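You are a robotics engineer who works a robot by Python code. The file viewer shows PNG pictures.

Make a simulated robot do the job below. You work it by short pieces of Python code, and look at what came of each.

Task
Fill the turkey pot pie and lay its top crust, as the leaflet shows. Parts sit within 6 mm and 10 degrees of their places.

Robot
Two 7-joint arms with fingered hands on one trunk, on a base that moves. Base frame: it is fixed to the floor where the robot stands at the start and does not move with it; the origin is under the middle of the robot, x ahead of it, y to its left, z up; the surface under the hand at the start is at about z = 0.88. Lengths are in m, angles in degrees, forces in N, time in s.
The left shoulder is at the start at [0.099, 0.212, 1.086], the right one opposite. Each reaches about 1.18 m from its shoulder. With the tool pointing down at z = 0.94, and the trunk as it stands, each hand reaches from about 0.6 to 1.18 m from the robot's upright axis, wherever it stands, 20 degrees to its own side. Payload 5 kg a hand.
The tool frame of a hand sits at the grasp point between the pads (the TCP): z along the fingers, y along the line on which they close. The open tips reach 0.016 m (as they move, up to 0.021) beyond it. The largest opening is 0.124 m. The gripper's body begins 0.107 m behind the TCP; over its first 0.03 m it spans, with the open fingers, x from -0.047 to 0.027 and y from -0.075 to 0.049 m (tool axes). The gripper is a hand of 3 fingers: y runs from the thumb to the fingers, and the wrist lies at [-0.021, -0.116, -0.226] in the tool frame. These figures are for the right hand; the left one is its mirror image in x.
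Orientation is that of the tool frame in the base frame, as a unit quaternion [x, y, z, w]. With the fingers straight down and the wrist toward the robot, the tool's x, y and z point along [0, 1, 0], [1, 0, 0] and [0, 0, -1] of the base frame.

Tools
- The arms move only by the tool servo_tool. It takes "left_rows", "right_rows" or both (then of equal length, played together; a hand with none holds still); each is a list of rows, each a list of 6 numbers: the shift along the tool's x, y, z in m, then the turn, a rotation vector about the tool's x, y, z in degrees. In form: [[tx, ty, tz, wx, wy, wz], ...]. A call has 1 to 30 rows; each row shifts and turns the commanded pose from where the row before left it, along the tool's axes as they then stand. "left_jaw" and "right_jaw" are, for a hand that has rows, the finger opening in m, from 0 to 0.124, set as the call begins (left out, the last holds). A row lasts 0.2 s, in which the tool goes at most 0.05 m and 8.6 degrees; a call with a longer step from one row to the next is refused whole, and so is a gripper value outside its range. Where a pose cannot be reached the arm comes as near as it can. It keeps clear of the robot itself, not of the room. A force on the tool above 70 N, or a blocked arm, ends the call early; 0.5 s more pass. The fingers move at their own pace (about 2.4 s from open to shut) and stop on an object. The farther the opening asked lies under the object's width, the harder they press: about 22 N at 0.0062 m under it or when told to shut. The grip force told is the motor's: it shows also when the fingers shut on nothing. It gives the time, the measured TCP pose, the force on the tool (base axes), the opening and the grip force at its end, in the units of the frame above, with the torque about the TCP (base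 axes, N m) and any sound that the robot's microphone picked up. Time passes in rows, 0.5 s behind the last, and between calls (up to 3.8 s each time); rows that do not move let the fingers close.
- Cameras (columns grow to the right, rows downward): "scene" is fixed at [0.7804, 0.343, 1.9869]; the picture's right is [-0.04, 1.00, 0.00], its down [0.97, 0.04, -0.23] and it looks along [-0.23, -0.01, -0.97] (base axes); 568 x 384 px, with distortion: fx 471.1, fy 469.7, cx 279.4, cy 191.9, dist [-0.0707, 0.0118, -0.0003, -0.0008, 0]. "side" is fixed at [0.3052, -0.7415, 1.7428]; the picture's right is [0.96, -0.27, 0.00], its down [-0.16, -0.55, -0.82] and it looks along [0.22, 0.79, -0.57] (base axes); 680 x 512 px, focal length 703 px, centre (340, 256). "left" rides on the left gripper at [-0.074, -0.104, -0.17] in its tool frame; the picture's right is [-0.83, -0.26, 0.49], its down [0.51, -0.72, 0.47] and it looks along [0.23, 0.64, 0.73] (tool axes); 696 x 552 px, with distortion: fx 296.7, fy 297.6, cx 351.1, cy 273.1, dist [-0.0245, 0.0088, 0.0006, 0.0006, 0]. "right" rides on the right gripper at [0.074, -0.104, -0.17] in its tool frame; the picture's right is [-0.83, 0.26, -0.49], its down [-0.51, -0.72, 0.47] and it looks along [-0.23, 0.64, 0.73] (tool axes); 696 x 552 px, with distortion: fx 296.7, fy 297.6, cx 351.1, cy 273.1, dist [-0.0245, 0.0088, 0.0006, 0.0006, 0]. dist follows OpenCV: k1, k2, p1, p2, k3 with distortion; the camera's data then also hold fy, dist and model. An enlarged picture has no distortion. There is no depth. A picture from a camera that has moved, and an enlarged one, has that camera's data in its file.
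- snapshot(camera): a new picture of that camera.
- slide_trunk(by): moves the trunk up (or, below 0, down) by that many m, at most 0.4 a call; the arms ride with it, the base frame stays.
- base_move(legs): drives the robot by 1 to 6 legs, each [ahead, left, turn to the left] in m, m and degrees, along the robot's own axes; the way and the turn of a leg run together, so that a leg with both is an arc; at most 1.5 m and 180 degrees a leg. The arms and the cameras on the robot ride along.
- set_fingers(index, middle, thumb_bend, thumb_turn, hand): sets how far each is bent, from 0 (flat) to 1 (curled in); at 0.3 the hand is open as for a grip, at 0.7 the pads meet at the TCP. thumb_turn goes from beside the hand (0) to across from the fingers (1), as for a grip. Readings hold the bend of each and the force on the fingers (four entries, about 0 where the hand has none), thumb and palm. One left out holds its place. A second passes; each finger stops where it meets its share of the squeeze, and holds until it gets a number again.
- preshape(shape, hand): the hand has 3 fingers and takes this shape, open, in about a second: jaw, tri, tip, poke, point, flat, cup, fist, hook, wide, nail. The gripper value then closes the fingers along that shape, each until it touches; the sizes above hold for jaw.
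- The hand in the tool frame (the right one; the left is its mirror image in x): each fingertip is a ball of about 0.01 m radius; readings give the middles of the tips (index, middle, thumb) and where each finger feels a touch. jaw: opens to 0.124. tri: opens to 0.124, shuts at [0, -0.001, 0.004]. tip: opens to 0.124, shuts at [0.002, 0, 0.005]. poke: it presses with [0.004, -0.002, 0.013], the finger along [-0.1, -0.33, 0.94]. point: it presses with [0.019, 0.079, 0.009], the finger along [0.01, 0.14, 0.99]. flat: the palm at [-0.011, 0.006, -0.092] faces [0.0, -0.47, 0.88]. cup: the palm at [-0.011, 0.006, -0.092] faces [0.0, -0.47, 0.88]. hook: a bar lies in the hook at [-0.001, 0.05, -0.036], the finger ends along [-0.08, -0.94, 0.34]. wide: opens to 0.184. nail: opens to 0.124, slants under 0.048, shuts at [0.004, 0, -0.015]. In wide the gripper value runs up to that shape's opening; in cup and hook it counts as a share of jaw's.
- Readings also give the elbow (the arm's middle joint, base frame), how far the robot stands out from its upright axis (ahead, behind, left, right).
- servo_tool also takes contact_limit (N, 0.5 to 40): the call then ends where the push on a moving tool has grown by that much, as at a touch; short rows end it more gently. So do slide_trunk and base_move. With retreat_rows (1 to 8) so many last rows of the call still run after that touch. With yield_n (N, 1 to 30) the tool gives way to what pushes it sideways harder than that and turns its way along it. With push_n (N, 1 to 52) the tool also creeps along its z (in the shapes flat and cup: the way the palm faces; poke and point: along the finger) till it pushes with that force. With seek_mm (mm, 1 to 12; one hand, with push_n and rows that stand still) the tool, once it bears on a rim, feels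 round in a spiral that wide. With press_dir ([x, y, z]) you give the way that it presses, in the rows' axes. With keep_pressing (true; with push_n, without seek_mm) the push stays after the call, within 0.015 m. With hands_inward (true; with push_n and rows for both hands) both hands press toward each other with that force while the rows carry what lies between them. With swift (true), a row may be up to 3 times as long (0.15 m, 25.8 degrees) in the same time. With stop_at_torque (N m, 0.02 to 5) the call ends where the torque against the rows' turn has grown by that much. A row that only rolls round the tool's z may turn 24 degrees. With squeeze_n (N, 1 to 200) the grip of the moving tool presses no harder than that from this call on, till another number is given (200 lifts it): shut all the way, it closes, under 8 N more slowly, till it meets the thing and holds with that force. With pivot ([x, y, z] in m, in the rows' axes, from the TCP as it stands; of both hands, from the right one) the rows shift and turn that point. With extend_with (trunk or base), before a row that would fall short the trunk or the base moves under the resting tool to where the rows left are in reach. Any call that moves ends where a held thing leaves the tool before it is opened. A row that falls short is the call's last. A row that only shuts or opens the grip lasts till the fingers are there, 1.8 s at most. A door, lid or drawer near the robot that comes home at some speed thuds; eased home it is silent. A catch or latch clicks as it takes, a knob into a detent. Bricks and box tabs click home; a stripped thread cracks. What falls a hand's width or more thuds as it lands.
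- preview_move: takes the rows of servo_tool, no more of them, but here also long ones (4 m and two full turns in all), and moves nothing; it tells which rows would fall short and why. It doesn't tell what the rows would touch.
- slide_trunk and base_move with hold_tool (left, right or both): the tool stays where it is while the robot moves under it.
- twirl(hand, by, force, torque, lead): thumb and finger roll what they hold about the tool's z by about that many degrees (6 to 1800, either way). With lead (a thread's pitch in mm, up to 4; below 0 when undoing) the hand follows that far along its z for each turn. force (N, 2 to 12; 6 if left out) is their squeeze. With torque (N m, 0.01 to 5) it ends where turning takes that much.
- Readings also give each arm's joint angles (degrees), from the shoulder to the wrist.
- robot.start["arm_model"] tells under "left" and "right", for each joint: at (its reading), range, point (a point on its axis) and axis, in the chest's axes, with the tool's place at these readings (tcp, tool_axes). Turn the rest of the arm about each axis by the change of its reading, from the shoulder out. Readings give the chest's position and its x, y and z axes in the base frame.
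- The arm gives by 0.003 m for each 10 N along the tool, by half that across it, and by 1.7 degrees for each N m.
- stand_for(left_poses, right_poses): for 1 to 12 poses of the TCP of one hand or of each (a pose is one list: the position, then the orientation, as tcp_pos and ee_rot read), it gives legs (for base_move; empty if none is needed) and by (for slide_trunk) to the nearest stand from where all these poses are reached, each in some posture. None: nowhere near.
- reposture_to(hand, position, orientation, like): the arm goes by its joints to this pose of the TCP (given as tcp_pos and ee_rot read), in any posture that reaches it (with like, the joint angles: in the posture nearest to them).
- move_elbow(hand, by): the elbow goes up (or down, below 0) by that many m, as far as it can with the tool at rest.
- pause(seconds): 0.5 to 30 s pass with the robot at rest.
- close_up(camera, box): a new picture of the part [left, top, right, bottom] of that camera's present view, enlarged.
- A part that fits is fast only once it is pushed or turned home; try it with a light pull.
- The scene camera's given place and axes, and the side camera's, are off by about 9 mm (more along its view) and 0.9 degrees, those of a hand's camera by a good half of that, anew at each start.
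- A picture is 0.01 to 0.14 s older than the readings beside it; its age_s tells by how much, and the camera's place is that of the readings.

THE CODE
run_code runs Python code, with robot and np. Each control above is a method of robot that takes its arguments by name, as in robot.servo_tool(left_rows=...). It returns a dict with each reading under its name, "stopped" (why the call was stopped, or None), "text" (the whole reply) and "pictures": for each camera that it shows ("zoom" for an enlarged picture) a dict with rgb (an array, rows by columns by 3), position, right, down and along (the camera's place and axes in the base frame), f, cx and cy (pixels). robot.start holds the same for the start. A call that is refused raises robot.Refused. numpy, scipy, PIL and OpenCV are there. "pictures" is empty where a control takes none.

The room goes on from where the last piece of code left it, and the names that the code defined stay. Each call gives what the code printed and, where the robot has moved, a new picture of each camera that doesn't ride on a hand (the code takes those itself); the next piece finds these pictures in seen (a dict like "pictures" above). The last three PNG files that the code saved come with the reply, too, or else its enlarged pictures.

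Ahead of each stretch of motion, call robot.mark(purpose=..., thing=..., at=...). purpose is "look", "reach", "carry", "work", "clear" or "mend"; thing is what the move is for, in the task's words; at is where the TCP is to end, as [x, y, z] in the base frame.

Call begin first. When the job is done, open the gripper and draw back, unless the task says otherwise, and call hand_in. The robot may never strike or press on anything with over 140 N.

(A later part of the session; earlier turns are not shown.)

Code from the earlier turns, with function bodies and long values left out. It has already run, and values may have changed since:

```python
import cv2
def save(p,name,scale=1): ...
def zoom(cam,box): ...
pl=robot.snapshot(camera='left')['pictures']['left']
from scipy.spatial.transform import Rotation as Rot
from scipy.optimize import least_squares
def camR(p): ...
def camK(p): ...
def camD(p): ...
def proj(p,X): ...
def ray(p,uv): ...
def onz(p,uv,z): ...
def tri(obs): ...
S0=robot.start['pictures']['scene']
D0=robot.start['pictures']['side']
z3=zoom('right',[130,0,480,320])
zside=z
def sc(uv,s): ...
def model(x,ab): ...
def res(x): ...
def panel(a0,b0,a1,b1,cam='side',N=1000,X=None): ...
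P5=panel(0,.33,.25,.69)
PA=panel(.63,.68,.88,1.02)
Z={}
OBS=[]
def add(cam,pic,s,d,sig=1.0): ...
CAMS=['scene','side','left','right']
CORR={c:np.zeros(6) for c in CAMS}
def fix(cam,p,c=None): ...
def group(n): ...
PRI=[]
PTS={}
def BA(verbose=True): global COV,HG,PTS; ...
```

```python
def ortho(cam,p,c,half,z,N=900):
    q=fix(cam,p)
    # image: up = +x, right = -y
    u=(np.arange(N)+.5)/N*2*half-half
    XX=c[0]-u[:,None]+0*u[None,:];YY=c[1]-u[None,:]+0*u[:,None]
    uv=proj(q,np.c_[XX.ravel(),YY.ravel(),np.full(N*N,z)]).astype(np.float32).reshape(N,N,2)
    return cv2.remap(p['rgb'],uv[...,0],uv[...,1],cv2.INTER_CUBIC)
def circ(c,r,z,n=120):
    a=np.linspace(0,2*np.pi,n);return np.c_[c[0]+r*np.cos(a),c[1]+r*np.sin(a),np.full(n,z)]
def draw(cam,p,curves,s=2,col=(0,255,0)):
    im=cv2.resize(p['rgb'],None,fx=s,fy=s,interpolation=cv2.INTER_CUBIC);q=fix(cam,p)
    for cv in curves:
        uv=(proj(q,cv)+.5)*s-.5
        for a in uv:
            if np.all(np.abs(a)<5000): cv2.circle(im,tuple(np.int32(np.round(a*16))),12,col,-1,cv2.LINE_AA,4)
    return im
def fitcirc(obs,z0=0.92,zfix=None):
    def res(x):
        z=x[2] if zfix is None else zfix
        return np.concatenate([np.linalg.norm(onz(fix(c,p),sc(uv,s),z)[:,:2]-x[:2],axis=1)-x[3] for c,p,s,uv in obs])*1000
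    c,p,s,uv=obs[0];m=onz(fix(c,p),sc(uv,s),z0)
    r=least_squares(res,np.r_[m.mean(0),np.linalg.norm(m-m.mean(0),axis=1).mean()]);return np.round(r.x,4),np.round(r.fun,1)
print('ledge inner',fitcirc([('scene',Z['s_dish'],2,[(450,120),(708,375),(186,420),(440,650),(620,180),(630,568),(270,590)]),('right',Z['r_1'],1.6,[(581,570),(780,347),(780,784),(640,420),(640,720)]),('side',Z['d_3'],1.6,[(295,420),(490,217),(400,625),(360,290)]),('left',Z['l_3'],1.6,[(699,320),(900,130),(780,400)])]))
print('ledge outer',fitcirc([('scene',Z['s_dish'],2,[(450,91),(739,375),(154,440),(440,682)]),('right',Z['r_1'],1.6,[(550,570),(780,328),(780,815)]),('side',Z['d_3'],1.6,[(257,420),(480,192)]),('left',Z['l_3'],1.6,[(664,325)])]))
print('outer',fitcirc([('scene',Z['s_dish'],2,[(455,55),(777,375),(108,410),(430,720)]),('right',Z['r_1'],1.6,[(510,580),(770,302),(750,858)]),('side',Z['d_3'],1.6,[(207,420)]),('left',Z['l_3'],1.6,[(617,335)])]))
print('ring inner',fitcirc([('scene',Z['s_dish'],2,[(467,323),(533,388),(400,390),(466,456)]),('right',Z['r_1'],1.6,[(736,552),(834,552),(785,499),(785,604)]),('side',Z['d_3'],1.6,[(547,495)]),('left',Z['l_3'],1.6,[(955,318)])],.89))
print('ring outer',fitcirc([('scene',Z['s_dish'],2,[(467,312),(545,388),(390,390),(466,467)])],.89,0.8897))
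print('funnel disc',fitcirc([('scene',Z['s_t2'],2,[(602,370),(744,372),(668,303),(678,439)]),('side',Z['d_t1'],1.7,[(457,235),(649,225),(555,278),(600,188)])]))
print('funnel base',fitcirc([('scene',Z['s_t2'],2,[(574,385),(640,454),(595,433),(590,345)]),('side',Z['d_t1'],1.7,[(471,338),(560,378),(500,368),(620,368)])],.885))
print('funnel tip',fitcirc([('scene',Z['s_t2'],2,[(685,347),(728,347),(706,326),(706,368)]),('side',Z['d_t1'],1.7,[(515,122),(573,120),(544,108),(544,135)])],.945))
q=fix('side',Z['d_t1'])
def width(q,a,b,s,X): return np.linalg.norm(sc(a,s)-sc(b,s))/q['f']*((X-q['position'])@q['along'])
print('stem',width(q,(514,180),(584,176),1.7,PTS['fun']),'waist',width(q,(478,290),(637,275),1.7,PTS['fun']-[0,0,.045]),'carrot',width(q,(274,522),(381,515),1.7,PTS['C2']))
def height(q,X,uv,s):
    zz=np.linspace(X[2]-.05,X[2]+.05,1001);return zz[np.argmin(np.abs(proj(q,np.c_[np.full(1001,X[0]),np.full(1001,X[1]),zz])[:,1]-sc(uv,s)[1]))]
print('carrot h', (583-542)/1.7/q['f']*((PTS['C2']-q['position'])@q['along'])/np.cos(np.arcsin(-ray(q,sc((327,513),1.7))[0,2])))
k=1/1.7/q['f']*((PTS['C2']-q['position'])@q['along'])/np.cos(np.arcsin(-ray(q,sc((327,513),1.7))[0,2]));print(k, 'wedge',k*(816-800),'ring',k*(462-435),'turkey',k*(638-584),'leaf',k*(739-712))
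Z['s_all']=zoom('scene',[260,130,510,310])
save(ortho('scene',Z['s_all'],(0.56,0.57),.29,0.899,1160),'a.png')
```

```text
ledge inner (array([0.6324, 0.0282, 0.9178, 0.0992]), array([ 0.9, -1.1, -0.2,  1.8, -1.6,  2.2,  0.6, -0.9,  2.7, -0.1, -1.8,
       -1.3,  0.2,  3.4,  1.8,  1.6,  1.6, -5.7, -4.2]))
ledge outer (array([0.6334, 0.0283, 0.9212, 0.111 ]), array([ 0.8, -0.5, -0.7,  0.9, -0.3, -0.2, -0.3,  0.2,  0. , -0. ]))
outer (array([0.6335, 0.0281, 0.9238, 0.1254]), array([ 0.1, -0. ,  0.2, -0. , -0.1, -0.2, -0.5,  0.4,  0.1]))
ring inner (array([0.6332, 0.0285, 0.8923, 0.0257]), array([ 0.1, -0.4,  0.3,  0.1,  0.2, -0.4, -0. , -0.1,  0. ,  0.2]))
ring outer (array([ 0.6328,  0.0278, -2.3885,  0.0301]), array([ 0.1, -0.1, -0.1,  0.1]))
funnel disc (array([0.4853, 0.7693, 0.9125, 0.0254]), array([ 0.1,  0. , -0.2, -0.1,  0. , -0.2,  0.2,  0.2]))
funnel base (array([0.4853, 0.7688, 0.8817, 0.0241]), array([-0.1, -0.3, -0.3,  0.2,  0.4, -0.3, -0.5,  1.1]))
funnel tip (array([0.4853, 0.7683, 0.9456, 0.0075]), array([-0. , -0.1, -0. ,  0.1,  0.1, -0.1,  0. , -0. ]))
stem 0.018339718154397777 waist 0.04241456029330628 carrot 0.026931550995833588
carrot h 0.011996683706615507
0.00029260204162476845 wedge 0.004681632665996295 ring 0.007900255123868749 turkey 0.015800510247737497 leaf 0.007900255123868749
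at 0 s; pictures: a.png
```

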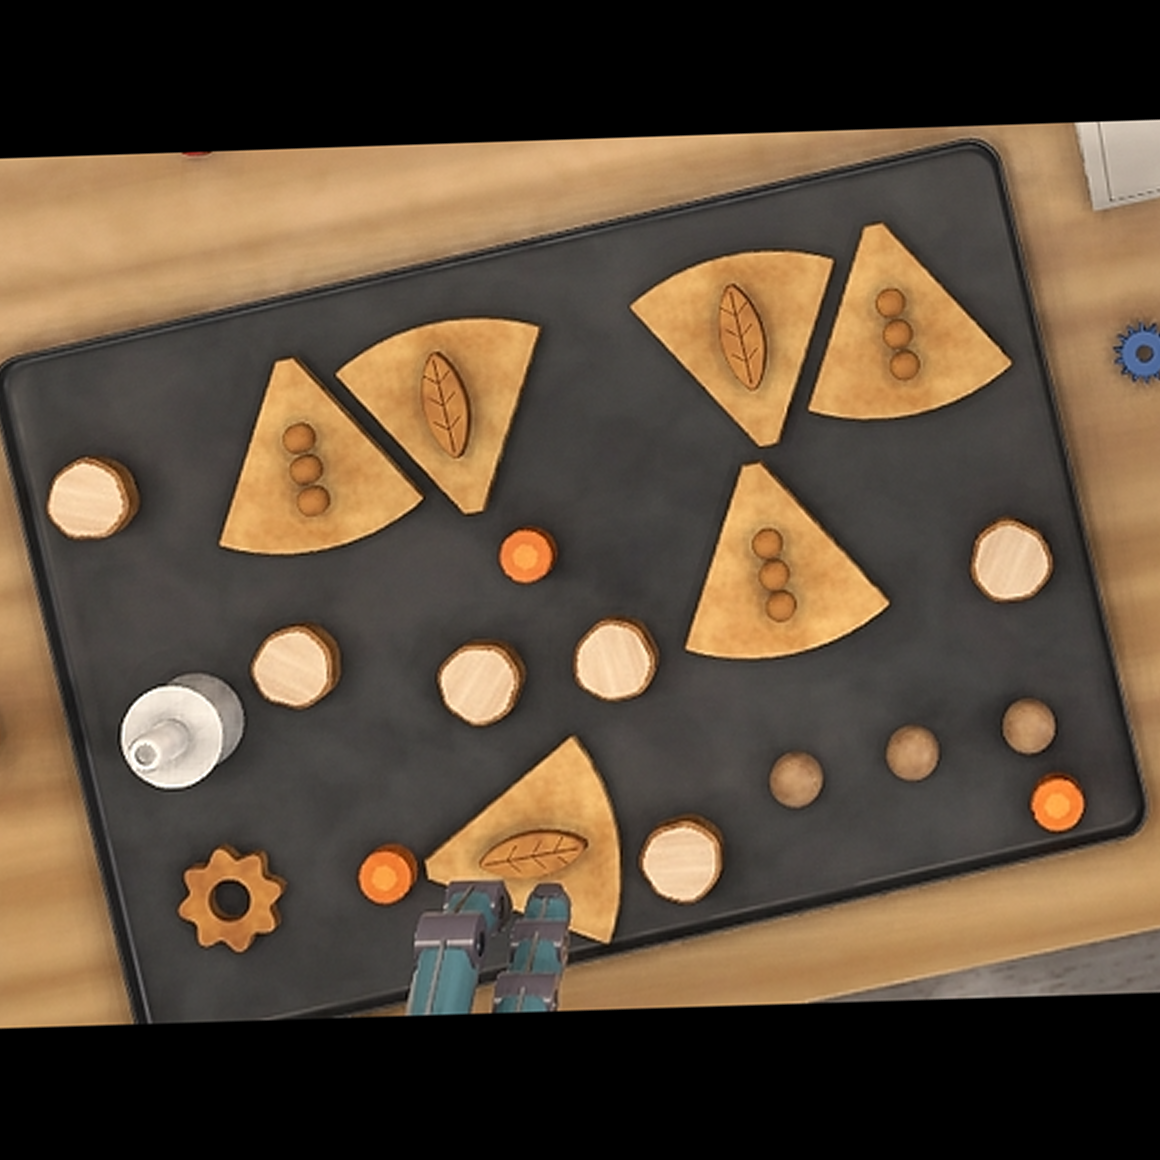

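```python
AM=robot.start['arm_model'];ST=robot.start
def chest(st): return np.array(st['chest position']),np.array(st['chest axes']).T
def fk(h,q,st=None,full=False):
    m=AM[h];cp,cR=chest(st or ST)
    R=np.eye(3);t=np.zeros(3);pts=[];axs=[]
    for i in range(7):
        a=np.array(m['axis'][i]);a=a/np.linalg.norm(a);p=np.array(m['point'][i])
        pts.append(cp+cR@(R@p+t));axs.append(cR@R@a)
        Ri=Rot.from_rotvec(a*np.radians(q[i]-m['at'][i])).as_matrix()
        t=R@(p-Ri@p)+t;R=R@Ri
    P=cp+cR@(R@np.array(m['tcp'])+t);O=cR@R@np.array(m['tool_axes']).T
    return (P,O,np.array(pts),np.array(axs)) if full else (P,O)
for h in('left','right'): print(fk(h,AM[h]['at'],full=True)[:3])
def Ryaw(y):
    c,s=np.cos(np.radians(y)),np.sin(np.radians(y))
    return np.array([[-s,c,0],[c,s,0],[0,0,-1.]]).T
def ik(h,P,O,q0,st=None,it=60,w=0.3):
    rg=np.array(AM[h]['range']);q=np.array(q0,float);mid=rg.mean(1);half=(rg[:,1]-rg[:,0])/2
    for k in range(it):
        p,o,pts,axs=fk(h,q,st,True)
        e=np.r_[P-p,0.3*Rot.from_matrix(O@o.T).as_rotvec()]
        J=np.r_[np.cross(axs,p-pts).T,0.3*axs.T]
        u=(q-mid)/half;g=-np.sign(u)*np.abs(u)**7*w*(1 if k<it-10 else 0)*0.3
        free=np.ones(7,bool)
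        for _ in range(3):
            Jf=J*free;Ji=Jf.T@np.linalg.inv(Jf@Jf.T+1e-4*np.eye(6));dq=Ji@e+(np.eye(7)-Ji@Jf)@(g*free)
            bad=((q>=rg[:,1]-1e-6)&(dq>0))|((q<=rg[:,0]+1e-6)&(dq<0))
            if not bad.any():break
            free&=~bad
        dq=np.degrees(dq);dq*=min(1,12/max(1e-9,np.abs(dq).max()));q=np.clip(q+dq,rg[:,0],rg[:,1])
    p,o=fk(h,q,st);err=np.linalg.norm(P-p)+0.1*np.linalg.norm(Rot.from_matrix(O@o.T).as_rotvec())
    return q,err,np.min(half-np.abs(q-mid))
for h,P in [('left',(0.63,0.03,0.9)),('left',(0.56,0.03,0.9)),('left',(0.63,-0.04,0.9)),('left',(0.45,0.33,0.89)),('left',(0.68,0.42,0.89)),('left',(0.62,0.7,0.89)),('left',(0.42,0.65,0.89)),('right',(0.63,0.03,0.9)),('right',(0.45,0.33,0.89)),('right',(0.68,0.42,0.89)),('right',(0.62,0.7,0.89))]:
    q0,_,_=ik(h,np.array(P),Ryaw(0),AM[h]['at'])
    out={}
    for sg in(1,-1):
        q=q0
        for y in range(0,166,15):
            q,e,m=ik(h,np.array(P),Ryaw(sg*y),q,it=30);out[sg*y]=(round(m) if e<.002 else 'x')
    print(h,P,' '.join(f'{k}:{out[k]}' for k in sorted(out)))
```

```text
(array([0.39944086, 0.5414    , 1.11761676]), array([[-2.17400000e-05,  9.99994760e-01, -2.26405561e-17],
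       [ 1.00000000e+00,  0.00000000e+00,  1.00000000e-04],
       [ 1.39740000e-04,  2.26405561e-17, -9.99994760e-01]]), array([[0.099248  , 0.1283    , 1.0863    ],
       [0.099248  , 0.2121    , 1.0863    ],
       [0.08463816, 0.3484    , 1.04359506],
       [0.06909724, 0.6773    , 0.97283644],
       [0.1433716 , 0.6636    , 1.09752974],
       [0.28370676, 0.5627    , 1.34313388],
       [0.316736  , 0.5627    , 1.29918148]]))
(array([0.59953942, 0.0466    , 1.13822754]), array([[ 1.7700000e-04,  1.0000351e+00,  1.5806200e-03],
       [ 1.0000000e+00, -1.0000000e-04,  2.0000000e-04],
       [ 2.4222000e-04,  1.5806200e-03, -1.0000351e+00]]), array([[ 0.099248  , -0.1276    ,  1.0863    ],
       [ 0.099248  , -0.2113    ,  1.0863    ],
       [ 0.22863166, -0.2691    ,  1.10929126],
       [ 0.54003404, -0.3748    ,  1.18171054],
       [ 0.54437094, -0.2458    ,  1.24950956],
       [ 0.48340784,  0.0252    ,  1.3635397 ],
       [ 0.51663582,  0.0252    ,  1.31968978]]))
left (0.63, 0.03, 0.9) -165:x -150:1 -135:4 -120:8 -105:11 -90:13 -75:14 -60:15 -45:14 -30:12 -15:9 0:5 15:1 30:x 45:x 60:x 75:x 90:x 105:x 120:x 135:x 150:x 165:x
left (0.56, 0.03, 0.9) -165:1 -150:4 -135:8 -120:11 -105:14 -90:16 -75:14 -60:10 -45:7 -30:5 -15:3 0:4 15:0 30:x 45:x 60:x 75:x 90:x 105:x 120:x 135:x 150:x 165:x
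left (0.63, -0.04, 0.9) -165:x -150:x -135:x -120:1 -105:4 -90:6 -75:7 -60:7 -45:6 -30:4 -15:1 0:x 15:x 30:x 45:x 60:x 75:x 90:x 105:x 120:x 135:x 150:x 165:x
left (0.45, 0.33, 0.89) -165:18 -150:19 -135:18 -120:17 -105:15 -90:12 -75:8 -60:5 -45:0 -30:x -15:x 0:x 15:x 30:x 45:x 60:x 75:x 90:x 105:0 120:x 135:x 150:x 165:x
left (0.68, 0.42, 0.89) -165:9 -150:12 -135:18 -120:25 -105:27 -90:28 -75:32 -60:40 -45:36 -30:31 -15:27 0:23 15:21 30:21 45:21 60:23 75:22 90:17 105:13 120:10 135:4 150:x 165:x
left (0.62, 0.7, 0.89) -165:0 -150:2 -135:4 -120:8 -105:14 -90:21 -75:26 -60:34 -45:40 -30:43 -15:45 0:45 15:40 30:37 45:34 60:27 75:21 90:17 105:15 120:16 135:19 150:19 165:13
left (0.42, 0.65, 0.89) -165:x -150:x -135:x -120:0 -105:6 -90:12 -75:17 -60:22 -45:27 -30:30 -15:26 0:21 15:17 30:13 45:11 60:10 75:10 90:4 105:0 120:x 135:x 150:x 165:x
right (0.63, 0.03, 0.9) -165:x -150:x -135:x -120:x -105:0 -90:0 -75:8 -60:13 -45:13 -30:14 -15:18 0:16 15:16 30:17 45:19 60:22 75:26 90:31 105:36 120:35 135:28 150:21 165:15
right (0.45, 0.33, 0.89) -165:x -150:x -135:x -120:x -105:x -90:x -75:x -60:0 -45:1 -30:3 -15:7 0:10 15:14 30:18 45:22 60:25 75:27 90:28 105:27 120:25 135:22 150:19 165:16
right (0.68, 0.42, 0.89) -165:x -150:x -135:x -120:x -105:x -90:x -75:x -60:x -45:x -30:x -15:3 0:7 15:11 30:14 45:16 60:17 75:17 90:15 105:12 120:8 135:3 150:x 165:x
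right (0.62, 0.7, 0.89) -165:x -150:x -135:x -120:x -105:x -90:x -75:x -60:x -45:x -30:x -15:x 0:x 15:x 30:x 45:x 60:x 75:x 90:x 105:x 120:x 135:x 150:x 165:x
at 0 s; pictures: none, as the robot has not moved
```

```python
def pose(P,y): return list(map(float,P))+list(map(float,Rot.from_matrix(Ryaw(y)).as_quat()))
DC=np.array([0.6333,0.0283])
def pol(r,a,z): return np.r_[DC+r*np.array([np.cos(np.radians(a)),np.sin(np.radians(a))]),z]
Lp=[pose(pol(.068,-17.3,.94),72.7),pose(pol(.068,-77.3,.94),12.7),pose(pol(.068,162.7,.94),72.7),pose(pol(.075,-47.3,.9),42.7),pose(pol(.075,192.7,.9),-77.3),
    pose((.447,.331,.89),-60),pose((.6,.816,.89),0),pose((.397,.748,.89),0),pose((.42,.6,.9),10),pose((.62,.71,.9),-77),pose((.68,.41,.9),-77),pose((.63,.03,1.0),12)]
print(robot.stand_for(left_poses=Lp))
Rp=[pose(pol(.068,-17.3,.94),-107.3),pose(pol(.068,-77.3,.94),12.7),pose(pol(.068,162.7,.94),72.7),pose(pol(.075,-47.3,.9),42.7),pose(pol(.075,192.7,.9),102.7),
    pose((.447,.331,.89),60),pose((.6,.816,.89),70),pose((.397,.748,.89),70),pose((.42,.6,.9),10),pose((.62,.71,.9),102),pose((.68,.41,.9),102),pose((.63,.03,1.0),12)]
print(robot.stand_for(right_poses=Rp))
```

```text
{'stopped': None, 'text': 'legs: [[0.075, 0.075, 0.0]]\nby: 0.2', 'legs': [[0.075, 0.075, 0.0]], 'by': 0.2, 'pictures': {}}
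{'stopped': None, 'text': 'legs: [[-0.075, 0.45, 0.0]]\nby: 0.0', 'legs': [[-0.075, 0.45, 0.0]], 'by': 0.0, 'pictures': {}}
at 0 s; pictures: scene, side
```

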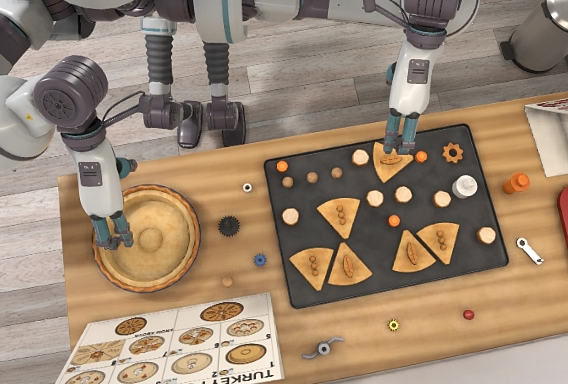

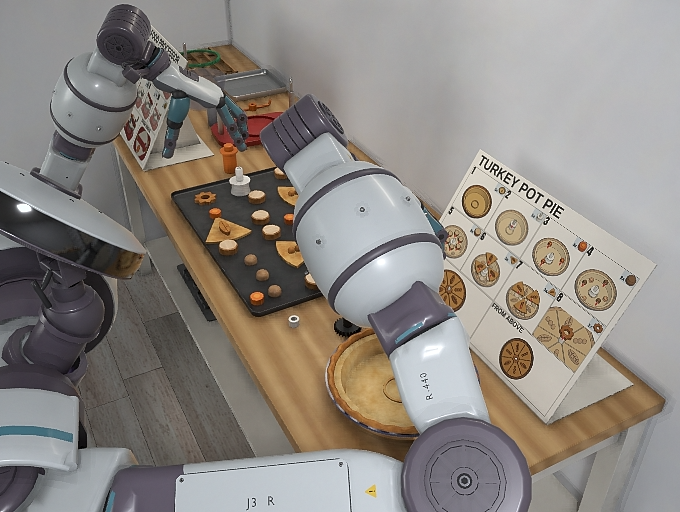

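```python
def vst(dx,dy,dz,pitch=36.16,yaw=0):
    R=Rot.from_euler('z',yaw,degrees=True).as_matrix()@Rot.from_euler('y',pitch,degrees=True).as_matrix()
    return {'chest position':np.array(ST['chest position'])+[dx,dy,dz],'chest axes':R.T}
def scan(h,P,st,lim=136):
    q0,_,_=ik(h,np.array(P),Ryaw(0),AM[h]['at'],st)
    out={}
    for sg in(1,-1):
        q=q0
        for y in range(0,lim,15):
            q,e,m=ik(h,np.array(P),Ryaw(sg*y),q,st,it=25);out[sg*y]=(round(m) if e<.002 else 'x')
    print(h,P,' '.join(f'{k}:{out[k]}' for k in sorted(out)))
for a in [(0,0,.2,36),(0,0,.28,36),(0,0,.28,15)]:
    print(a);st=vst(*a)
    for P in [(0.69,0.01,0.94),(0.57,0.05,0.94),(0.65,-0.04,1.0),(0.45,0.33,0.89),(0.6,0.816,0.89),(0.62,0.71,0.89)]: scan('left',P,st)
print(robot.stand_for(left_poses=Lp[:5])['text'])
print(robot.stand_for(left_poses=Lp[:1])['text'])
print(robot.stand_for(left_poses=Lp[5:11])['text'])
```

```text
(0, 0, 0.2, 36)
left (0.69, 0.01, 0.94) -135:x -120:0 -105:3 -90:5 -75:6 -60:5 -45:6 -30:5 -15:3 0:0 15:x 30:x 45:x 60:x 75:x 90:x 105:x 120:x 135:x
left (0.57, 0.05, 0.94) -135:7 -120:10 -105:12 -90:11 -75:6 -60:11 -45:10 -30:7 -15:6 0:5 15:1 30:0 45:x 60:x 75:x 90:x 105:x 120:x 135:x
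left (0.65, -0.04, 1.0) -135:x -120:0 -105:2 -90:4 -75:4 -60:4 -45:4 -30:2 -15:0 0:x 15:x 30:x 45:x 60:x 75:x 90:x 105:x 120:x 135:x
left (0.45, 0.33, 0.89) -135:21 -120:21 -105:19 -90:16 -75:13 -60:9 -45:6 -30:2 -15:x 0:x 15:x 30:x 45:x 60:x 75:x 90:2 105:1 120:x 135:x
left (0.6, 0.816, 0.89) -135:1 -120:0 -105:1 -90:6 -75:13 -60:22 -45:31 -30:40 -15:47 0:52 15:55 30:53 45:47 60:39 75:30 90:21 105:12 120:5 135:2
left (0.62, 0.71, 0.89) -135:2 -120:4 -105:8 -90:14 -75:22 -60:31 -45:40 -30:48 -15:53 0:50 15:46 30:42 45:40 60:31 75:21 90:12 105:4 120:2 135:2
(0, 0, 0.28, 36)
left (0.69, 0.01, 0.94) -135:x -120:0 -105:1 -90:3 -75:2 -60:2 -45:3 -30:3 -15:1 0:0 15:x 30:x 45:x 60:x 75:x 90:x 105:x 120:x 135:x
left (0.57, 0.05, 0.94) -135:3 -120:5 -105:6 -90:0 -75:1 -60:8 -45:9 -30:8 -15:6 0:3 15:0 30:x 45:x 60:x 75:x 90:x 105:x 120:x 135:x
left (0.65, -0.04, 1.0) -135:x -120:x -105:0 -90:2 -75:2 -60:2 -45:2 -30:1 -15:0 0:x 15:x 30:x 45:x 60:x 75:x 90:x 105:x 120:x 135:x
left (0.45, 0.33, 0.89) -135:24 -120:26 -105:24 -90:21 -75:18 -60:15 -45:11 -30:8 -15:5 0:2 15:1 30:0 45:1 60:2 75:5 90:8 105:4 120:1 135:x
left (0.6, 0.816, 0.89) -135:x -120:x -105:x -90:7 -75:15 -60:23 -45:32 -30:41 -15:49 0:55 15:58 30:56 45:50 60:42 75:33 90:24 105:16 120:8 135:2
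left (0.62, 0.71, 0.89) -135:5 -120:7 -105:11 -90:16 -75:23 -60:32 -45:40 -30:49 -15:55 0:55 15:50 30:47 45:43 60:34 75:24 90:15 105:7 120:1 135:5
(0, 0, 0.28, 15)
left (0.69, 0.01, 0.94) -135:x -120:x -105:x -90:x -75:0 -60:0 -45:0 -30:x -15:x 0:x 15:x 30:x 45:x 60:x 75:x 90:x 105:x 120:x 135:x
left (0.57, 0.05, 0.94) -135:0 -120:2 -105:4 -90:0 -75:0 -60:3 -45:4 -30:3 -15:0 0:x 15:x 30:x 45:x 60:x 75:x 90:x 105:x 120:x 135:x
left (0.65, -0.04, 1.0) -135:x -120:x -105:x -90:x -75:0 -60:0 -45:0 -30:x -15:x 0:x 15:x 30:x 45:x 60:x 75:x 90:x 105:x 120:x 135:x
left (0.45, 0.33, 0.89) -135:23 -120:26 -105:24 -90:22 -75:18 -60:15 -45:11 -30:8 -15:5 0:3 15:1 30:1 45:1 60:3 75:5 90:8 105:5 120:1 135:x
left (0.6, 0.816, 0.89) -135:x -120:x -105:x -90:7 -75:14 -60:21 -45:28 -30:35 -15:40 0:44 15:47 30:47 45:43 60:38 75:31 90:25 105:19 120:14 135:12
left (0.62, 0.71, 0.89) -135:5 -120:7 -105:10 -90:15 -75:21 -60:27 -45:33 -30:39 -15:43 0:45 15:45 30:42 45:37 60:31 75:24 90:18 105:13 120:11 135:12
legs: []
by: 0.2
legs: []
by: 0.1
legs: []
by: 0.0
at 0 s; pictures: scene, side
```

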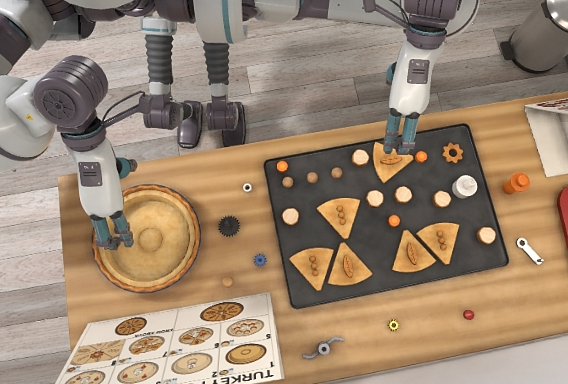

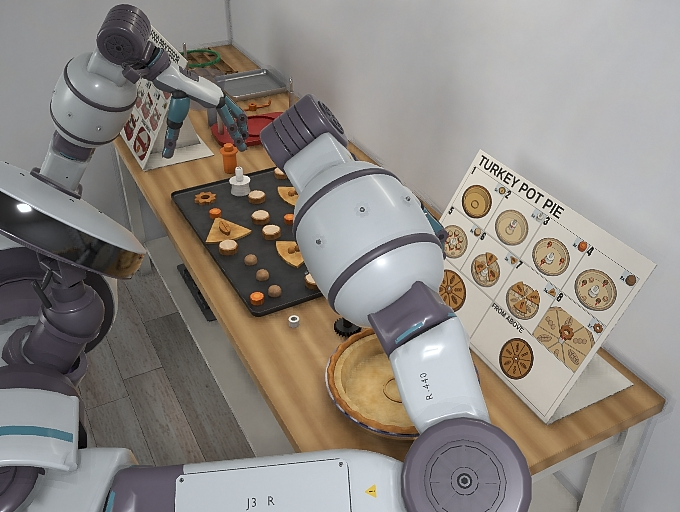

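```python
qR=np.array(AM['right']['at']);qm=qR*np.array([1,1,-1,1,-1,1,-1])
print(fk('left',qm)[:2])
def scan2(h,P,st,seed,y0=0,lim=166,show=False):
    q0,_,_=ik(h,np.array(P),Ryaw(y0),seed,st)
    out={}
    for sg in(1,-1):
        q=q0
        for y in range(0,lim,15):
            q,e,m=ik(h,np.array(P),Ryaw(y0+sg*y),q,st,it=25);out[y0+sg*y]=(round(m) if e<.002 else 'x')
            if show and y%45==0: print(y0+sg*y,np.round(q),np.round(fk(h,q,st,True)[2][3],2))
    print(h,P,' '.join(f'{k}:{out[k]}' for k in sorted(out)))
scan2('left',(0.63,0.03,0.9),None,qm,show=True,lim=136)
scan2('left',(0.63,0.03,0.9),None,AM['left']['at'],show=True,lim=136)
for P in [(0.69,0.01,0.94),(0.45,0.33,0.89),(0.68,0.42,0.89),(0.6,0.816,0.89),(0.42,0.65,0.89)]: scan2('left',P,None,qm,show=False)
```

```text
(array([0.28348942, 0.72739438, 1.08210746]), array([[-0.7254299 ,  0.68596396,  0.05676358],
       [ 0.67617827,  0.72561837, -0.12745038],
       [-0.12857521, -0.05407122, -0.99021407]]))
0 [ 170.  -23.  147.  144.  -52.  -81. -125.] [0.44 0.04 1.37]
45 [170. -23. 147. 144. -48. -64. -89.] [0.44 0.04 1.37]
90 [170. -23. 147. 144. -61. -48. -38.] [0.44 0.04 1.37]
135 [ 170.  -23.  147.   90. -151.  -93.  107.] [0.44 0.04 1.37]
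0 [ 170.  -23.  147.  144.  -52.  -81. -125.] [0.44 0.04 1.37]
-45 [ 170.  -23.  147.  120.  -81.  -82. -128.] [0.44 0.04 1.37]
-90 [ 170.  -23.  147.  109. -100.  -93. -149.] [0.44 0.04 1.37]
-135 [ 170.  -23.  147.   97. -120. -103. -172.] [0.44 0.04 1.37]
left (0.63, 0.03, 0.9) -135:x -120:x -105:x -90:x -75:x -60:x -45:x -30:x -15:x 0:x 15:x 30:x 45:x 60:x 75:x 90:x 105:x 120:x 135:x
0 [-31. 142.  72. 131.  63. -78.  98.] [0.47 0.48 1.23]
45 [ -51.  147.   92.  126.   67. -115.  131.] [0.52 0.44 1.11]
90 [ -44.  147.   86.  118.   93. -115.  172.] [0.51 0.44 1.15]
135 [-23. 147.  56. 103. 128. -93. 172.] [0.47 0.45 1.29]
0 [-31. 142.  72. 131.  63. -78.  98.] [0.47 0.48 1.23]
-45 [-31. 133.  69. 127.  75. -48.  43.] [0.43 0.54 1.21]
-90 [-38. 134.  75. 115. 117. -49. -31.] [0.44 0.53 1.18]
-135 [-44. 143.  81. 101. 133. -76. -78.] [0.5  0.47 1.15]
left (0.63, 0.03, 0.9) -135:4 -120:8 -105:11 -90:13 -75:14 -60:15 -45:14 -30:12 -15:9 0:5 15:1 30:x 45:x 60:x 75:x 90:x 105:x 120:x 135:x
left (0.69, 0.01, 0.94) -165:8 -150:12 -135:16 -120:20 -105:23 -90:25 -75:23 -60:18 -45:8 -30:x -15:x 0:x 15:x 30:x 45:x 60:x 75:x 90:x 105:x 120:x 135:x 150:x 165:x
left (0.45, 0.33, 0.89) -165:x -150:x -135:x -120:x -105:x -90:x -75:x -60:1 -45:0 -30:x -15:x 0:x 15:x 30:x 45:x 60:x 75:x 90:x 105:x 120:x 135:x 150:x 165:x
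left (0.68, 0.42, 0.89) -165:x -150:x -135:x -120:0 -105:2 -90:10 -75:11 -60:7 -45:3 -30:0 -15:0 0:0 15:2 30:4 45:5 60:6 75:6 90:5 105:3 120:1 135:0 150:x 165:x
left (0.6, 0.816, 0.89) -165:x -150:x -135:x -120:x -105:0 -90:2 -75:5 -60:8 -45:11 -30:14 -15:18 0:23 15:31 30:34 45:31 60:28 75:25 90:24 105:25 120:27 135:29 150:25 165:17
left (0.42, 0.65, 0.89) -165:x -150:x -135:x -120:x -105:x -90:x -75:x -60:1 -45:9 -30:15 -15:16 0:19 15:17 30:13 45:11 60:10 75:10 90:8 105:7 120:7 135:9 150:11 165:14
at 0 s; pictures: none, as the robot has not moved
```

```python
qm=qR.copy();print(fk('left',qm)[:2])
scan2('left',(0.63,0.03,0.9),None,qm,show=True,lim=136)
for P in [(0.69,0.01,0.94),(0.57,0.05,0.94),(0.45,0.33,0.89),(0.68,0.42,0.89),(0.6,0.816,0.89),(0.42,0.65,0.89)]: scan2('left',P,None,qm,show=False)
print('raised')
for P in [(0.69,0.01,0.94),(0.57,0.05,0.94),(0.45,0.33,0.89),(0.68,0.42,0.89),(0.6,0.816,0.89),(0.42,0.65,0.89)]: scan2('left',P,vst(0,0,.2),qm,show=False)
```

```text
(array([ 0.59965543, -0.04579892,  1.13816105]), array([[-1.56669038e-04,  9.99993471e-01,  1.60018317e-03],
       [ 9.99999989e-01,  1.35142185e-04, -1.72816986e-04],
       [-1.33327857e-04,  1.60015982e-03, -9.99993470e-01]]))
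0 [131.  40. -89. 131.  58. -91.  90.] [0.49 0.49 1.12]
45 [ 145.   27. -104.  123.   77. -104.  138.] [0.52 0.4  1.22]
90 [ 157.   15. -119.  109.  109. -100.  172.] [0.51 0.3  1.31]
135 [ 170.   -1. -147.   94.  152.  -87.  172.] [0.46 0.18 1.4 ]
0 [131.  40. -89. 131.  58. -91.  90.] [0.49 0.49 1.12]
-45 [126.  49. -84. 127.  72. -64.  37.] [0.44 0.55 1.09]
-90 [120.  47. -77. 115. 104. -65. -24.] [0.45 0.54 1.05]
-135 [118.  36. -74. 101. 120. -89. -68.] [0.5  0.47 1.04]
left (0.63, 0.03, 0.9) -135:26 -120:34 -105:34 -90:29 -75:25 -60:20 -45:17 -30:14 -15:13 0:13 15:14 30:12 45:11 60:11 75:10 90:0 105:0 120:x 135:x
left (0.69, 0.01, 0.94) -165:9 -150:14 -135:21 -120:28 -105:36 -90:40 -75:35 -60:30 -45:27 -30:24 -15:23 0:23 15:18 30:13 45:11 60:10 75:10 90:8 105:0 120:0 135:x 150:x 165:x
left (0.57, 0.05, 0.94) -165:14 -150:19 -135:26 -120:29 -105:25 -90:21 -75:16 -60:12 -45:9 -30:6 -15:5 0:5 15:6 30:9 45:10 60:10 75:5 90:0 105:x 120:x 135:x 150:x 165:x
left (0.45, 0.33, 0.89) -165:3 -150:8 -135:15 -120:17 -105:15 -90:12 -75:8 -60:5 -45:0 -30:x -15:x 0:x 15:x 30:x 45:x 60:x 75:x 90:x 105:x 120:x 135:x 150:x 165:x
left (0.68, 0.42, 0.89) -165:1 -150:2 -135:5 -120:11 -105:19 -90:28 -75:37 -60:41 -45:36 -30:31 -15:27 0:23 15:21 30:21 45:16 60:7 75:2 90:2 105:1 120:1 135:0 150:x 165:x
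left (0.6, 0.816, 0.89) -165:x -150:x -135:x -120:0 -105:0 -90:1 -75:10 -60:21 -45:33 -30:44 -15:50 0:48 15:47 30:46 45:48 60:42 75:31 90:20 105:10 120:1 135:0 150:0 165:0
left (0.42, 0.65, 0.89) -165:6 -150:2 -135:1 -120:6 -105:13 -90:20 -75:28 -60:34 -45:31 -30:27 -15:24 0:21 15:17 30:13 45:11 60:10 75:10 90:12 105:11 120:6 135:7 150:6 165:4
raised
left (0.69, 0.01, 0.94) -165:18 -150:24 -135:32 -120:41 -105:46 -90:41 -75:36 -60:31 -45:28 -30:25 -15:24 0:24 15:19 30:12 45:8 60:8 75:9 90:0 105:0 120:x 135:x 150:x 165:x
left (0.57, 0.05, 0.94) -165:24 -150:31 -135:34 -120:30 -105:26 -90:22 -75:17 -60:13 -45:10 -30:7 -15:6 0:6 15:8 30:7 45:6 60:7 75:x 90:x 105:x 120:x 135:x 150:x 165:x
left (0.45, 0.33, 0.89) -165:11 -150:16 -135:23 -120:21 -105:19 -90:16 -75:13 -60:9 -45:6 -30:2 -15:x 0:x 15:x 30:x 45:x 60:x 75:x 90:0 105:x 120:x 135:x 150:x 165:x
left (0.68, 0.42, 0.89) -165:9 -150:12 -135:17 -120:24 -105:33 -90:43 -75:50 -60:45 -45:40 -30:35 -15:31 0:27 15:25 30:25 45:25 60:19 75:10 90:5 105:3 120:3 135:x 150:x 165:x
left (0.6, 0.816, 0.89) -165:x -150:x -135:1 -120:2 -105:6 -90:13 -75:23 -60:31 -45:27 -30:27 -15:34 0:49 15:52 30:51 45:52 60:51 75:49 90:38 105:28 120:19 135:13 150:8 165:5
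left (0.42, 0.65, 0.89) -165:12 -150:15 -135:20 -120:26 -105:33 -90:35 -75:34 -60:34 -45:36 -30:34 -15:30 0:25 15:21 30:18 45:16 60:14 75:15 90:16 105:19 120:16 135:11 150:0 165:x
at 0 s; pictures: none, as the robot has not moved
```

```python
qd=fix('side',D0);qs=fix('scene',S0)
print('other leaflet foot',onz(qd,[(142,170),(213,155)],0.88), onz(qs,[(547,175),(524,108)],0.88))
print('top corner',tri([(qd,(186,57)),(fix('left',pl),(50,551))]))
print('orange',tri([(qs,(522,179)),(qd,(228,145))]))
e=onz(qs,[(58,177),(250,147),(568,94)],0.88);print('table edge',e,np.degrees(np.arctan2(*(e[2]-e[0])[[1,0]]))-90)
WD={}
for w in['L1','L2','L3','B1','B2','B3']:
    a,b,c,d=[PTS[w+k][:2] for k in 'abcd'];m=(a+b)/2;t=(c+d)/2;u=(m-t)/np.linalg.norm(m-t)
    print(w,np.degrees(np.arctan2(u[1],u[0])),np.degrees(np.arctan2(*(b-a)[::-1])),np.linalg.norm(a-b),np.linalg.norm(m-t),np.linalg.norm(c-d))
def polar(cam,p,z,r0=.105,r1=.13,N=1440,M=100):
    a=np.radians(np.arange(N)*360/N);r=np.linspace(r1,r0,M)
    X=np.c_[(DC[0]+r[:,None]*np.cos(a)).ravel(),(DC[1]+r[:,None]*np.sin(a)).ravel(),np.full(N*M,z)]
    uv=proj(fix(cam,p),X).astype(np.float32).reshape(M,N,2);return cv2.remap(p['rgb'],uv[...,0],uv[...,1],cv2.INTER_CUBIC)
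A=polar('scene',Z['s_dish'],.927);B=polar('right',Z['r_1'],.927)
a=np.radians(np.arange(1440)*.25);r=np.linspace(330/341*.1254+.009,.105,100)
r=np.linspace(.13,.105,100)
C=cv2.remap(PA,np.float32(488.5+r[:,None]/.1254*341*np.cos(a)),np.float32(464-r[:,None]/.1254*330*np.sin(a)),cv2.INTER_CUBIC)
save(np.vstack([A,B,C]),'a.png')
for I in(A,B,C):
    g=I.astype(float).mean(2)[25:75];g=g-g.mean(1,keepdims=True);F=np.abs(np.fft.rfft(g,axis=1)).sum(0);print(np.argsort(-F[12:60])[:4]+12)
```

```text
other leaflet foot [[0.25789854 0.95027661 0.88      ]
 [0.445359   0.9859067  0.88      ]] [[0.44289558 0.98735691 0.88      ]
 [0.26551135 0.9459178  0.88      ]]
top corner (array([0.36570598, 0.7813848 , 1.18808266]), [array([-11.9,  16.2]), array([-47.8, -45.7])])
orange (array([0.47693965, 0.88327774, 0.95379229]), [array([-0. ,  0.1]), array([-0.1, -0. ])])
table edge [[ 0.486678   -0.21960792  0.88      ]
 [ 0.39531961  0.25079183  0.88      ]
 [ 0.22045135  1.06913661  0.88      ]] 11.67188188553682
L1 12.869705278252244 103.1459825201957 0.1053628870723326 0.08322193763331687 0.00863597086639843
L2 13.332222014865732 103.31268051628781 0.10525157079602124 0.0833181182168236 0.008722884714147554
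L3 -79.80034952577722 10.442790851636323 0.105535307590131 0.08414005019675302 0.00868783387523819
B1 -167.44914198669173 102.30572841918587 0.10601543358670532 0.08437544479374458 0.009238919865806102
B2 -167.06517355987128 102.98399740356027 0.1059829709254349 0.0838314376087584 0.008668940717852841
B3 -167.18595568046825 103.21957669548226 0.10576848260938577 0.08409983828520695 0.008737935306963943
[24 16 23 26]
[24 12 23 25]
[22 26 20 28]
at 0 s; pictures: a.png
```

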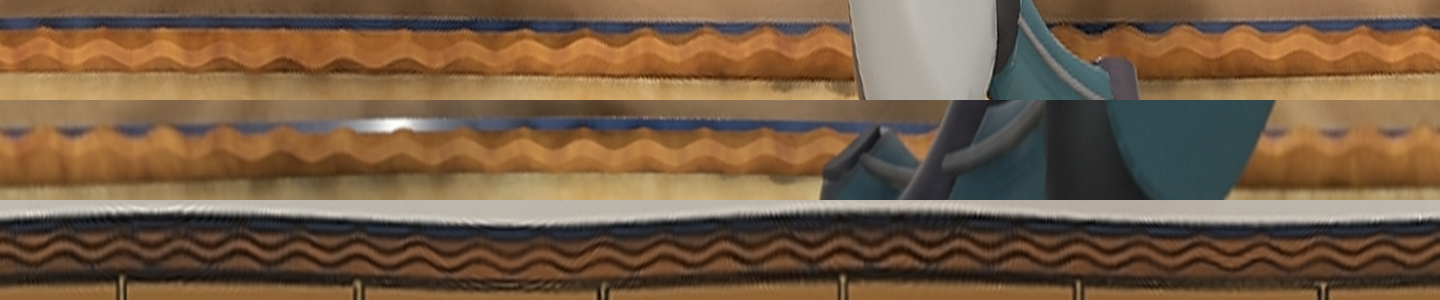

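```python
TH0=-78.3
ims=[]
for i in range(1,7):
    X=PTS[f'T{i}'];uv=proj(qs,X)[0];z=zoom('scene',[int(uv[0]-40),int(uv[1]-27),int(uv[0]+40),int(uv[1]+27)]);Z[f's_T{i}']=z
    ims.append(ortho('scene',z,X,.026,X[2]-.001,260))
im2=[]
for c in [(653,548),(623,419),(453,377),(315,460),(345,590),(514,632)]:
    u=(np.arange(260)+.5)/260*.052-.026;k=389/.1254
    im2.append(cv2.remap(P5,np.float32(c[0]+k*u[None,:]+0*u[:,None]),np.float32(c[1]+2+k*.738*u[:,None]+0*u[None,:]),cv2.INTER_CUBIC))
save(np.vstack([np.hstack(ims),np.hstack(im2)]),'a.png')
```

```text
at 0 s; pictures: a.png
```

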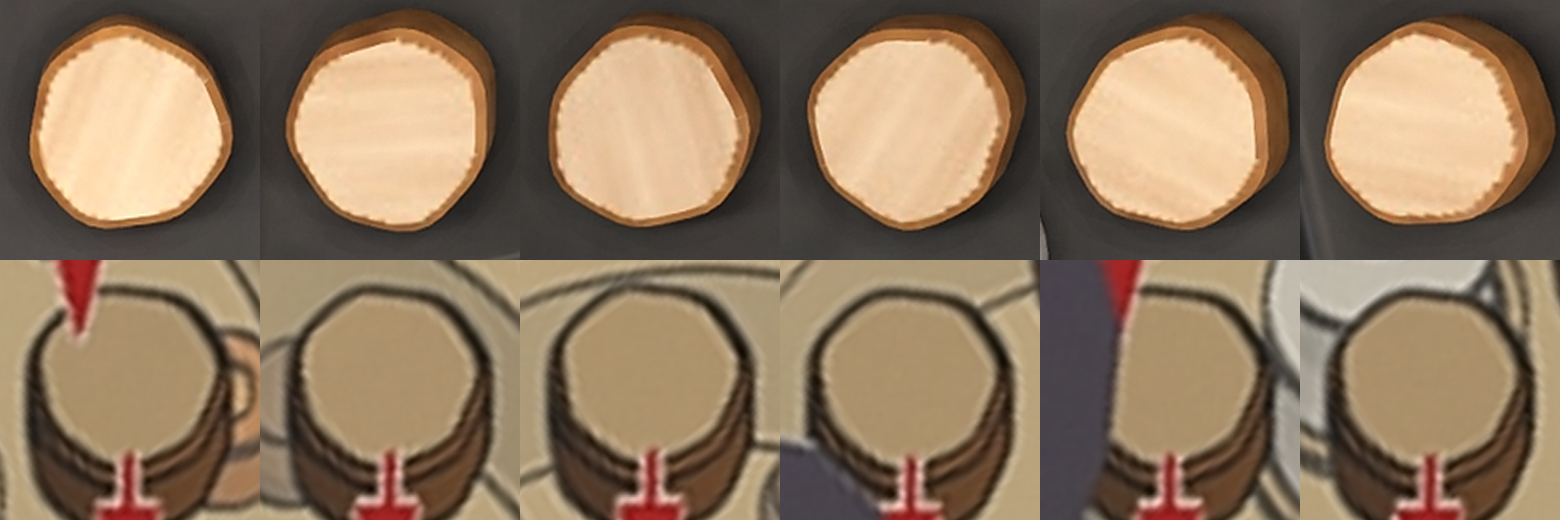

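```python
LAST=dict(robot.start)
def upd(r):
    for k,v in r.items():
        if k not in('pictures',): LAST[k]=v
    return r
def tcp(h='left'): return np.array(LAST[h+'_tcp_pos'],float)
def rot(h='left'): return Rot.from_quat(LAST[h+'_ee_rot']).as_matrix()
def yawof(R): 
    v=R[:2,1]+np.array([R[1,0],-R[0,0]]);return np.degrees(np.arctan2(v[1],v[0]))
def dense(W,blend):
    W=[np.array(w,float) for w in W];out=[W[0]]
    def L(a,b): return max(np.linalg.norm((a-b)[:3]),abs(a[3]-b[3])*0.045/8,1e-9)
    def line(a,b):
        n=max(2,int(L(a,b)/0.0005));return [a+(b-a)*t for t in np.linspace(0,1,n)[1:]]
    for i in range(1,len(W)-1):
        bl=blend[i-1] if np.ndim(blend) else blend
        la,lb=L(W[i-1],W[i]),L(W[i],W[i+1])
        a=W[i]+(W[i-1]-W[i])*min(bl/la,.5);b=W[i]+(W[i+1]-W[i])*min(2*bl/lb,.5) if lb>la else W[i]+(W[i+1]-W[i])*min(bl/lb,.5)
        if la>lb: a=W[i]+(W[i-1]-W[i])*min(2*bl/la,.5)
        out+=line(out[-1],a)
        out+=[(1-t)**2*a+2*t*(1-t)*W[i]+t*t*b for t in np.linspace(0,1,120)[1:]]
    out+=line(out[-1],W[-1]);return np.array(out)
def timed(W,blend=.03,v=.046,acc=.014,v0=.008,v1=.004,n=None,wmax=8.2):
    D=dense(W,blend);d=np.diff(D,axis=0)
    ds=np.maximum(np.linalg.norm(d[:,:3],axis=1),np.abs(d[:,3])*v/wmax)+1e-12;s=np.r_[0,np.cumsum(ds)]
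    vv=np.minimum(v,np.minimum(np.sqrt(v0**2+2*acc*s),np.sqrt(v1**2+2*acc*.7*(s[-1]-s))))
    t=np.r_[0,np.cumsum(ds/((vv[1:]+vv[:-1])/2))]
    n=n or max(1,int(np.ceil(t[-1])));tt=np.linspace(0,t[-1],n+1)[1:]
    return np.array([np.interp(tt,t,D[:,k]) for k in range(4)]).T
def torows(P,R,path,Rend=None):
    # path rows (x,y,z,yaw); the start's tilt error is blended out
    rows=[];y0=yawof(R);E=Rot.from_matrix(R@Ryaw(y0).T).as_rotvec();n=len(path)
    for i,w in enumerate(path):
        R2=Rot.from_rotvec(E*(1-(i+1)/n)).as_matrix()@Ryaw(w[3])
        rows.append(list(map(float,np.r_[R.T@(w[:3]-P),np.degrees(Rot.from_matrix(R.T@R2).as_rotvec())])));P=w[:3];R=R2
    return rows
YAW={'left':0.,'right':0.}
def here(h='left'):
    y=yawof(rot(h));y+=360*round((YAW[h]-y)/360);return np.r_[tcp(h),y]
def show(r,h='left'):
    print('t',r.get('time'),'stop',r['stopped'],'tcp',r[h+'_tcp_pos'],'yaw %.2f'%here(h)[3],'tilt',np.round(np.degrees(rot(h)[:2,2]),2),'F',r[h+'_wrist_force'],'w',r[h+'_grip_width'],'g',r[h+'_gripper_force'],'q',np.round(r[h+'_joint angles']),'elb',np.round(r[h+'_elbow'],2))
    ex=[l for l in r['text'].split('\n') if l.split(':')[0] not in LAST or l.split(':')[0] in('text',)]
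    if ex: print('  ',ex)
def prev(WL,WR=None):
    kw={'left_rows':torows(tcp(),rot(),np.array(WL,float))}
    if WR is not None:
        WR=list(WR)+[WR[-1]]*(len(WL)-len(WR));kw['right_rows']=torows(tcp('right'),rot('right'),np.array(WR,float))
    print(robot.preview_move(**kw)['text'])
F=np.array([.4853,.7688])
park=[(0.45,-0.45,1.05,0)]
prev([(*F,1.0,-15),(*F,.935,-15),(*F,1.03,-15),(*DC,1.03,-70),(*DC,.94,-70),(*DC,1.02,-70),(.447,.331,.98,-77),(.447,.331,.895,-77),(.447,.331,.98,-77),(*pol(.075,191.7,.98),-78),(*pol(.075,191.7,.9),-78)],park)
prev([(*F,1.0,-15),(*DC,1.03,-70),(*pol(.075,-48.3,.98),-138),(*pol(.075,-48.3,.9),-138),(*pol(.068,101.7,.98),-168),(*pol(.068,101.7,.94),-168),(.68,.41,.98,-77),(*pol(.068,-18.3,.98),72),(*pol(.068,-18.3,.94),72)],park)
```

```text
every row is in reach
left fingertips at the last pose, as now bent (base frame): [[0.566, -0.058, 0.896], [0.591, -0.053, 0.895], [0.546, 0.084, 0.898]]
right fingertips at the last pose, as now bent (base frame): [[0.521, -0.441, 1.045], [0.522, -0.466, 1.044], [0.378, -0.45, 1.047]]
left hand would fall short: row 3, 4, 5, 8, 9 (row 3: joint 2 at its end (1 is at the shoulder); short by 0.023 m and 16.0 degrees; the last pose is in reach with the trunk moved by 0.1 m; with extend_with the robot looks for a place from which the rows are in reach)
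left fingertips at the last pose, as now bent (base frame): [[0.729, 0.072, 0.936], [0.705, 0.08, 0.935], [0.676, -0.061, 0.938]]
right fingertips at the last pose, as now bent (base frame): [[0.521, -0.441, 1.045], [0.522, -0.466, 1.044], [0.378, -0.45, 1.047]]
at 0 s; pictures: scene, side
```

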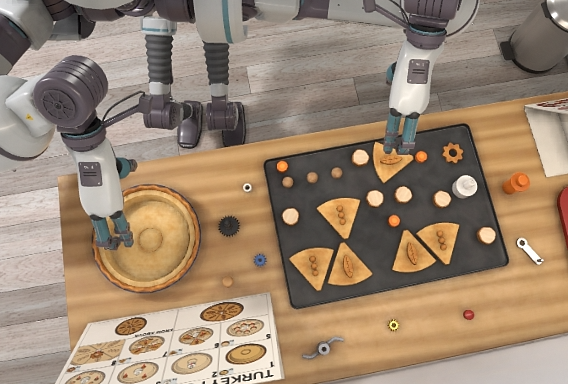

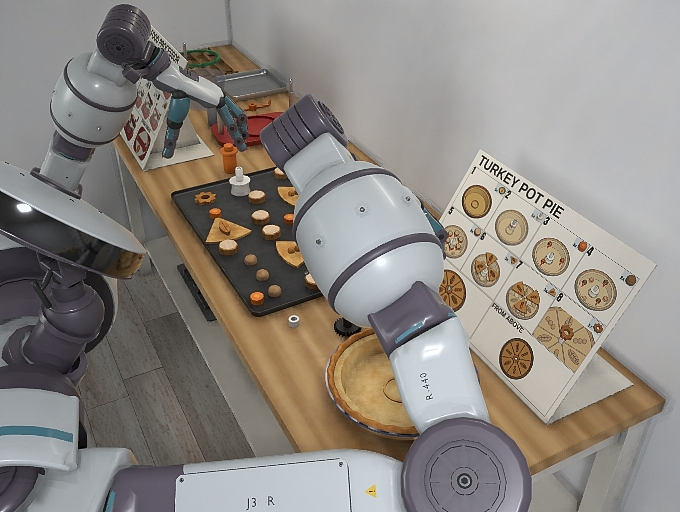

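```python
robot.mark(purpose='reach',thing='pie funnel',at=[.485,.769,.935])
r=upd(robot.slide_trunk(by=0.2,hold_tool='both'));print(r['text'])
r=upd(robot.preshape(shape='tip',hand='left'));show(r);print(r['left_fingertips'],r['left_bend'])
p=robot.snapshot(camera='left')['pictures']['left'];save(p,'a.png')
save(zoom('side',[130,50,270,180]),'b.png')
```

```text
time: 3.7
left_tcp_pos: [0.3993, 0.541, 1.1163]
left_ee_rot: [0.707, 0.707, -0.001, 0.0]
left_wrist_force: [-1.4, -0.3, -0.3]
left_ft_torque: [0.02, -0.01, 0.03]
left_grip_width: 0.1236
left_gripper_force: 0.0
left_shape: jaw
left_bend: [0.3, 0.3, 0.3, 0.97]
left_finger forces: [0.0, 0.0, 0.0, 0.0, 0.0, 0.0]
left_fingertips: [[-0.0088, 0.0714, 0.004], [0.0164, 0.0716, 0.0053], [-0.0007, -0.0721, 0.0019]]
left_joint angles: [3.3, 51.3, 59.3, 134.9, 73.2, -101.6, 10.0]
left_elbow: [-0.0159, 0.6036, 1.0171]
right_tcp_pos: [0.6001, 0.0467, 1.138]
right_ee_rot: [0.707, 0.707, -0.001, 0.0]
right_wrist_force: [-0.3, -0.8, 0.5]
right_ft_torque: [0.02, -0.01, -0.02]
right_grip_width: 0.1236
right_gripper_force: 0.1
right_shape: jaw
right_bend: [0.3, 0.3, 0.3, 0.97]
right_finger forces: [0.0, 0.1, 0.1, 0.0, 0.1, 0.0]
right_fingertips: [[0.0093, 0.0716, 0.0044], [-0.0163, 0.0719, 0.0052], [-0.0004, -0.0719, 0.0019]]
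right_joint angles: [112.6, 28.8, -78.6, 124.7, 58.5, -101.3, 89.4]
right_elbow: [0.4985, -0.4119, 1.2861]
trunk travel left (down, up): [-0.475, 0.088]
robot x, y, heading: [0.0018, -0.0027, 0.1]
stands out: [0.695, 0.26, 0.691, 0.491]
chest position: [0.0411, 0.0003, 1.2918]
chest axes: [[0.9201, 0.0, -0.3917], [0.0, 1.0, 0.0], [0.3917, 0.0, 0.9201]]
t 4.6 stop None tcp [0.3993, 0.541, 1.1168] yaw 0.00 tilt [0. 0.] F [0.5, -0.1, -0.5] w 0.1192 g 0.1 q [   3.   51.   59.  135.   73. -102.   10.] elb [-0.02  0.6   1.02]
[[-0.0004, 0.0667, 0.0037], [0.0131, -0.004, -0.0514], [-0.0007, -0.0721, 0.0019]] [0.32, 0.9, 0.3, 0.97]
at 5 s; pictures: scene, side, a.png, b.png
```

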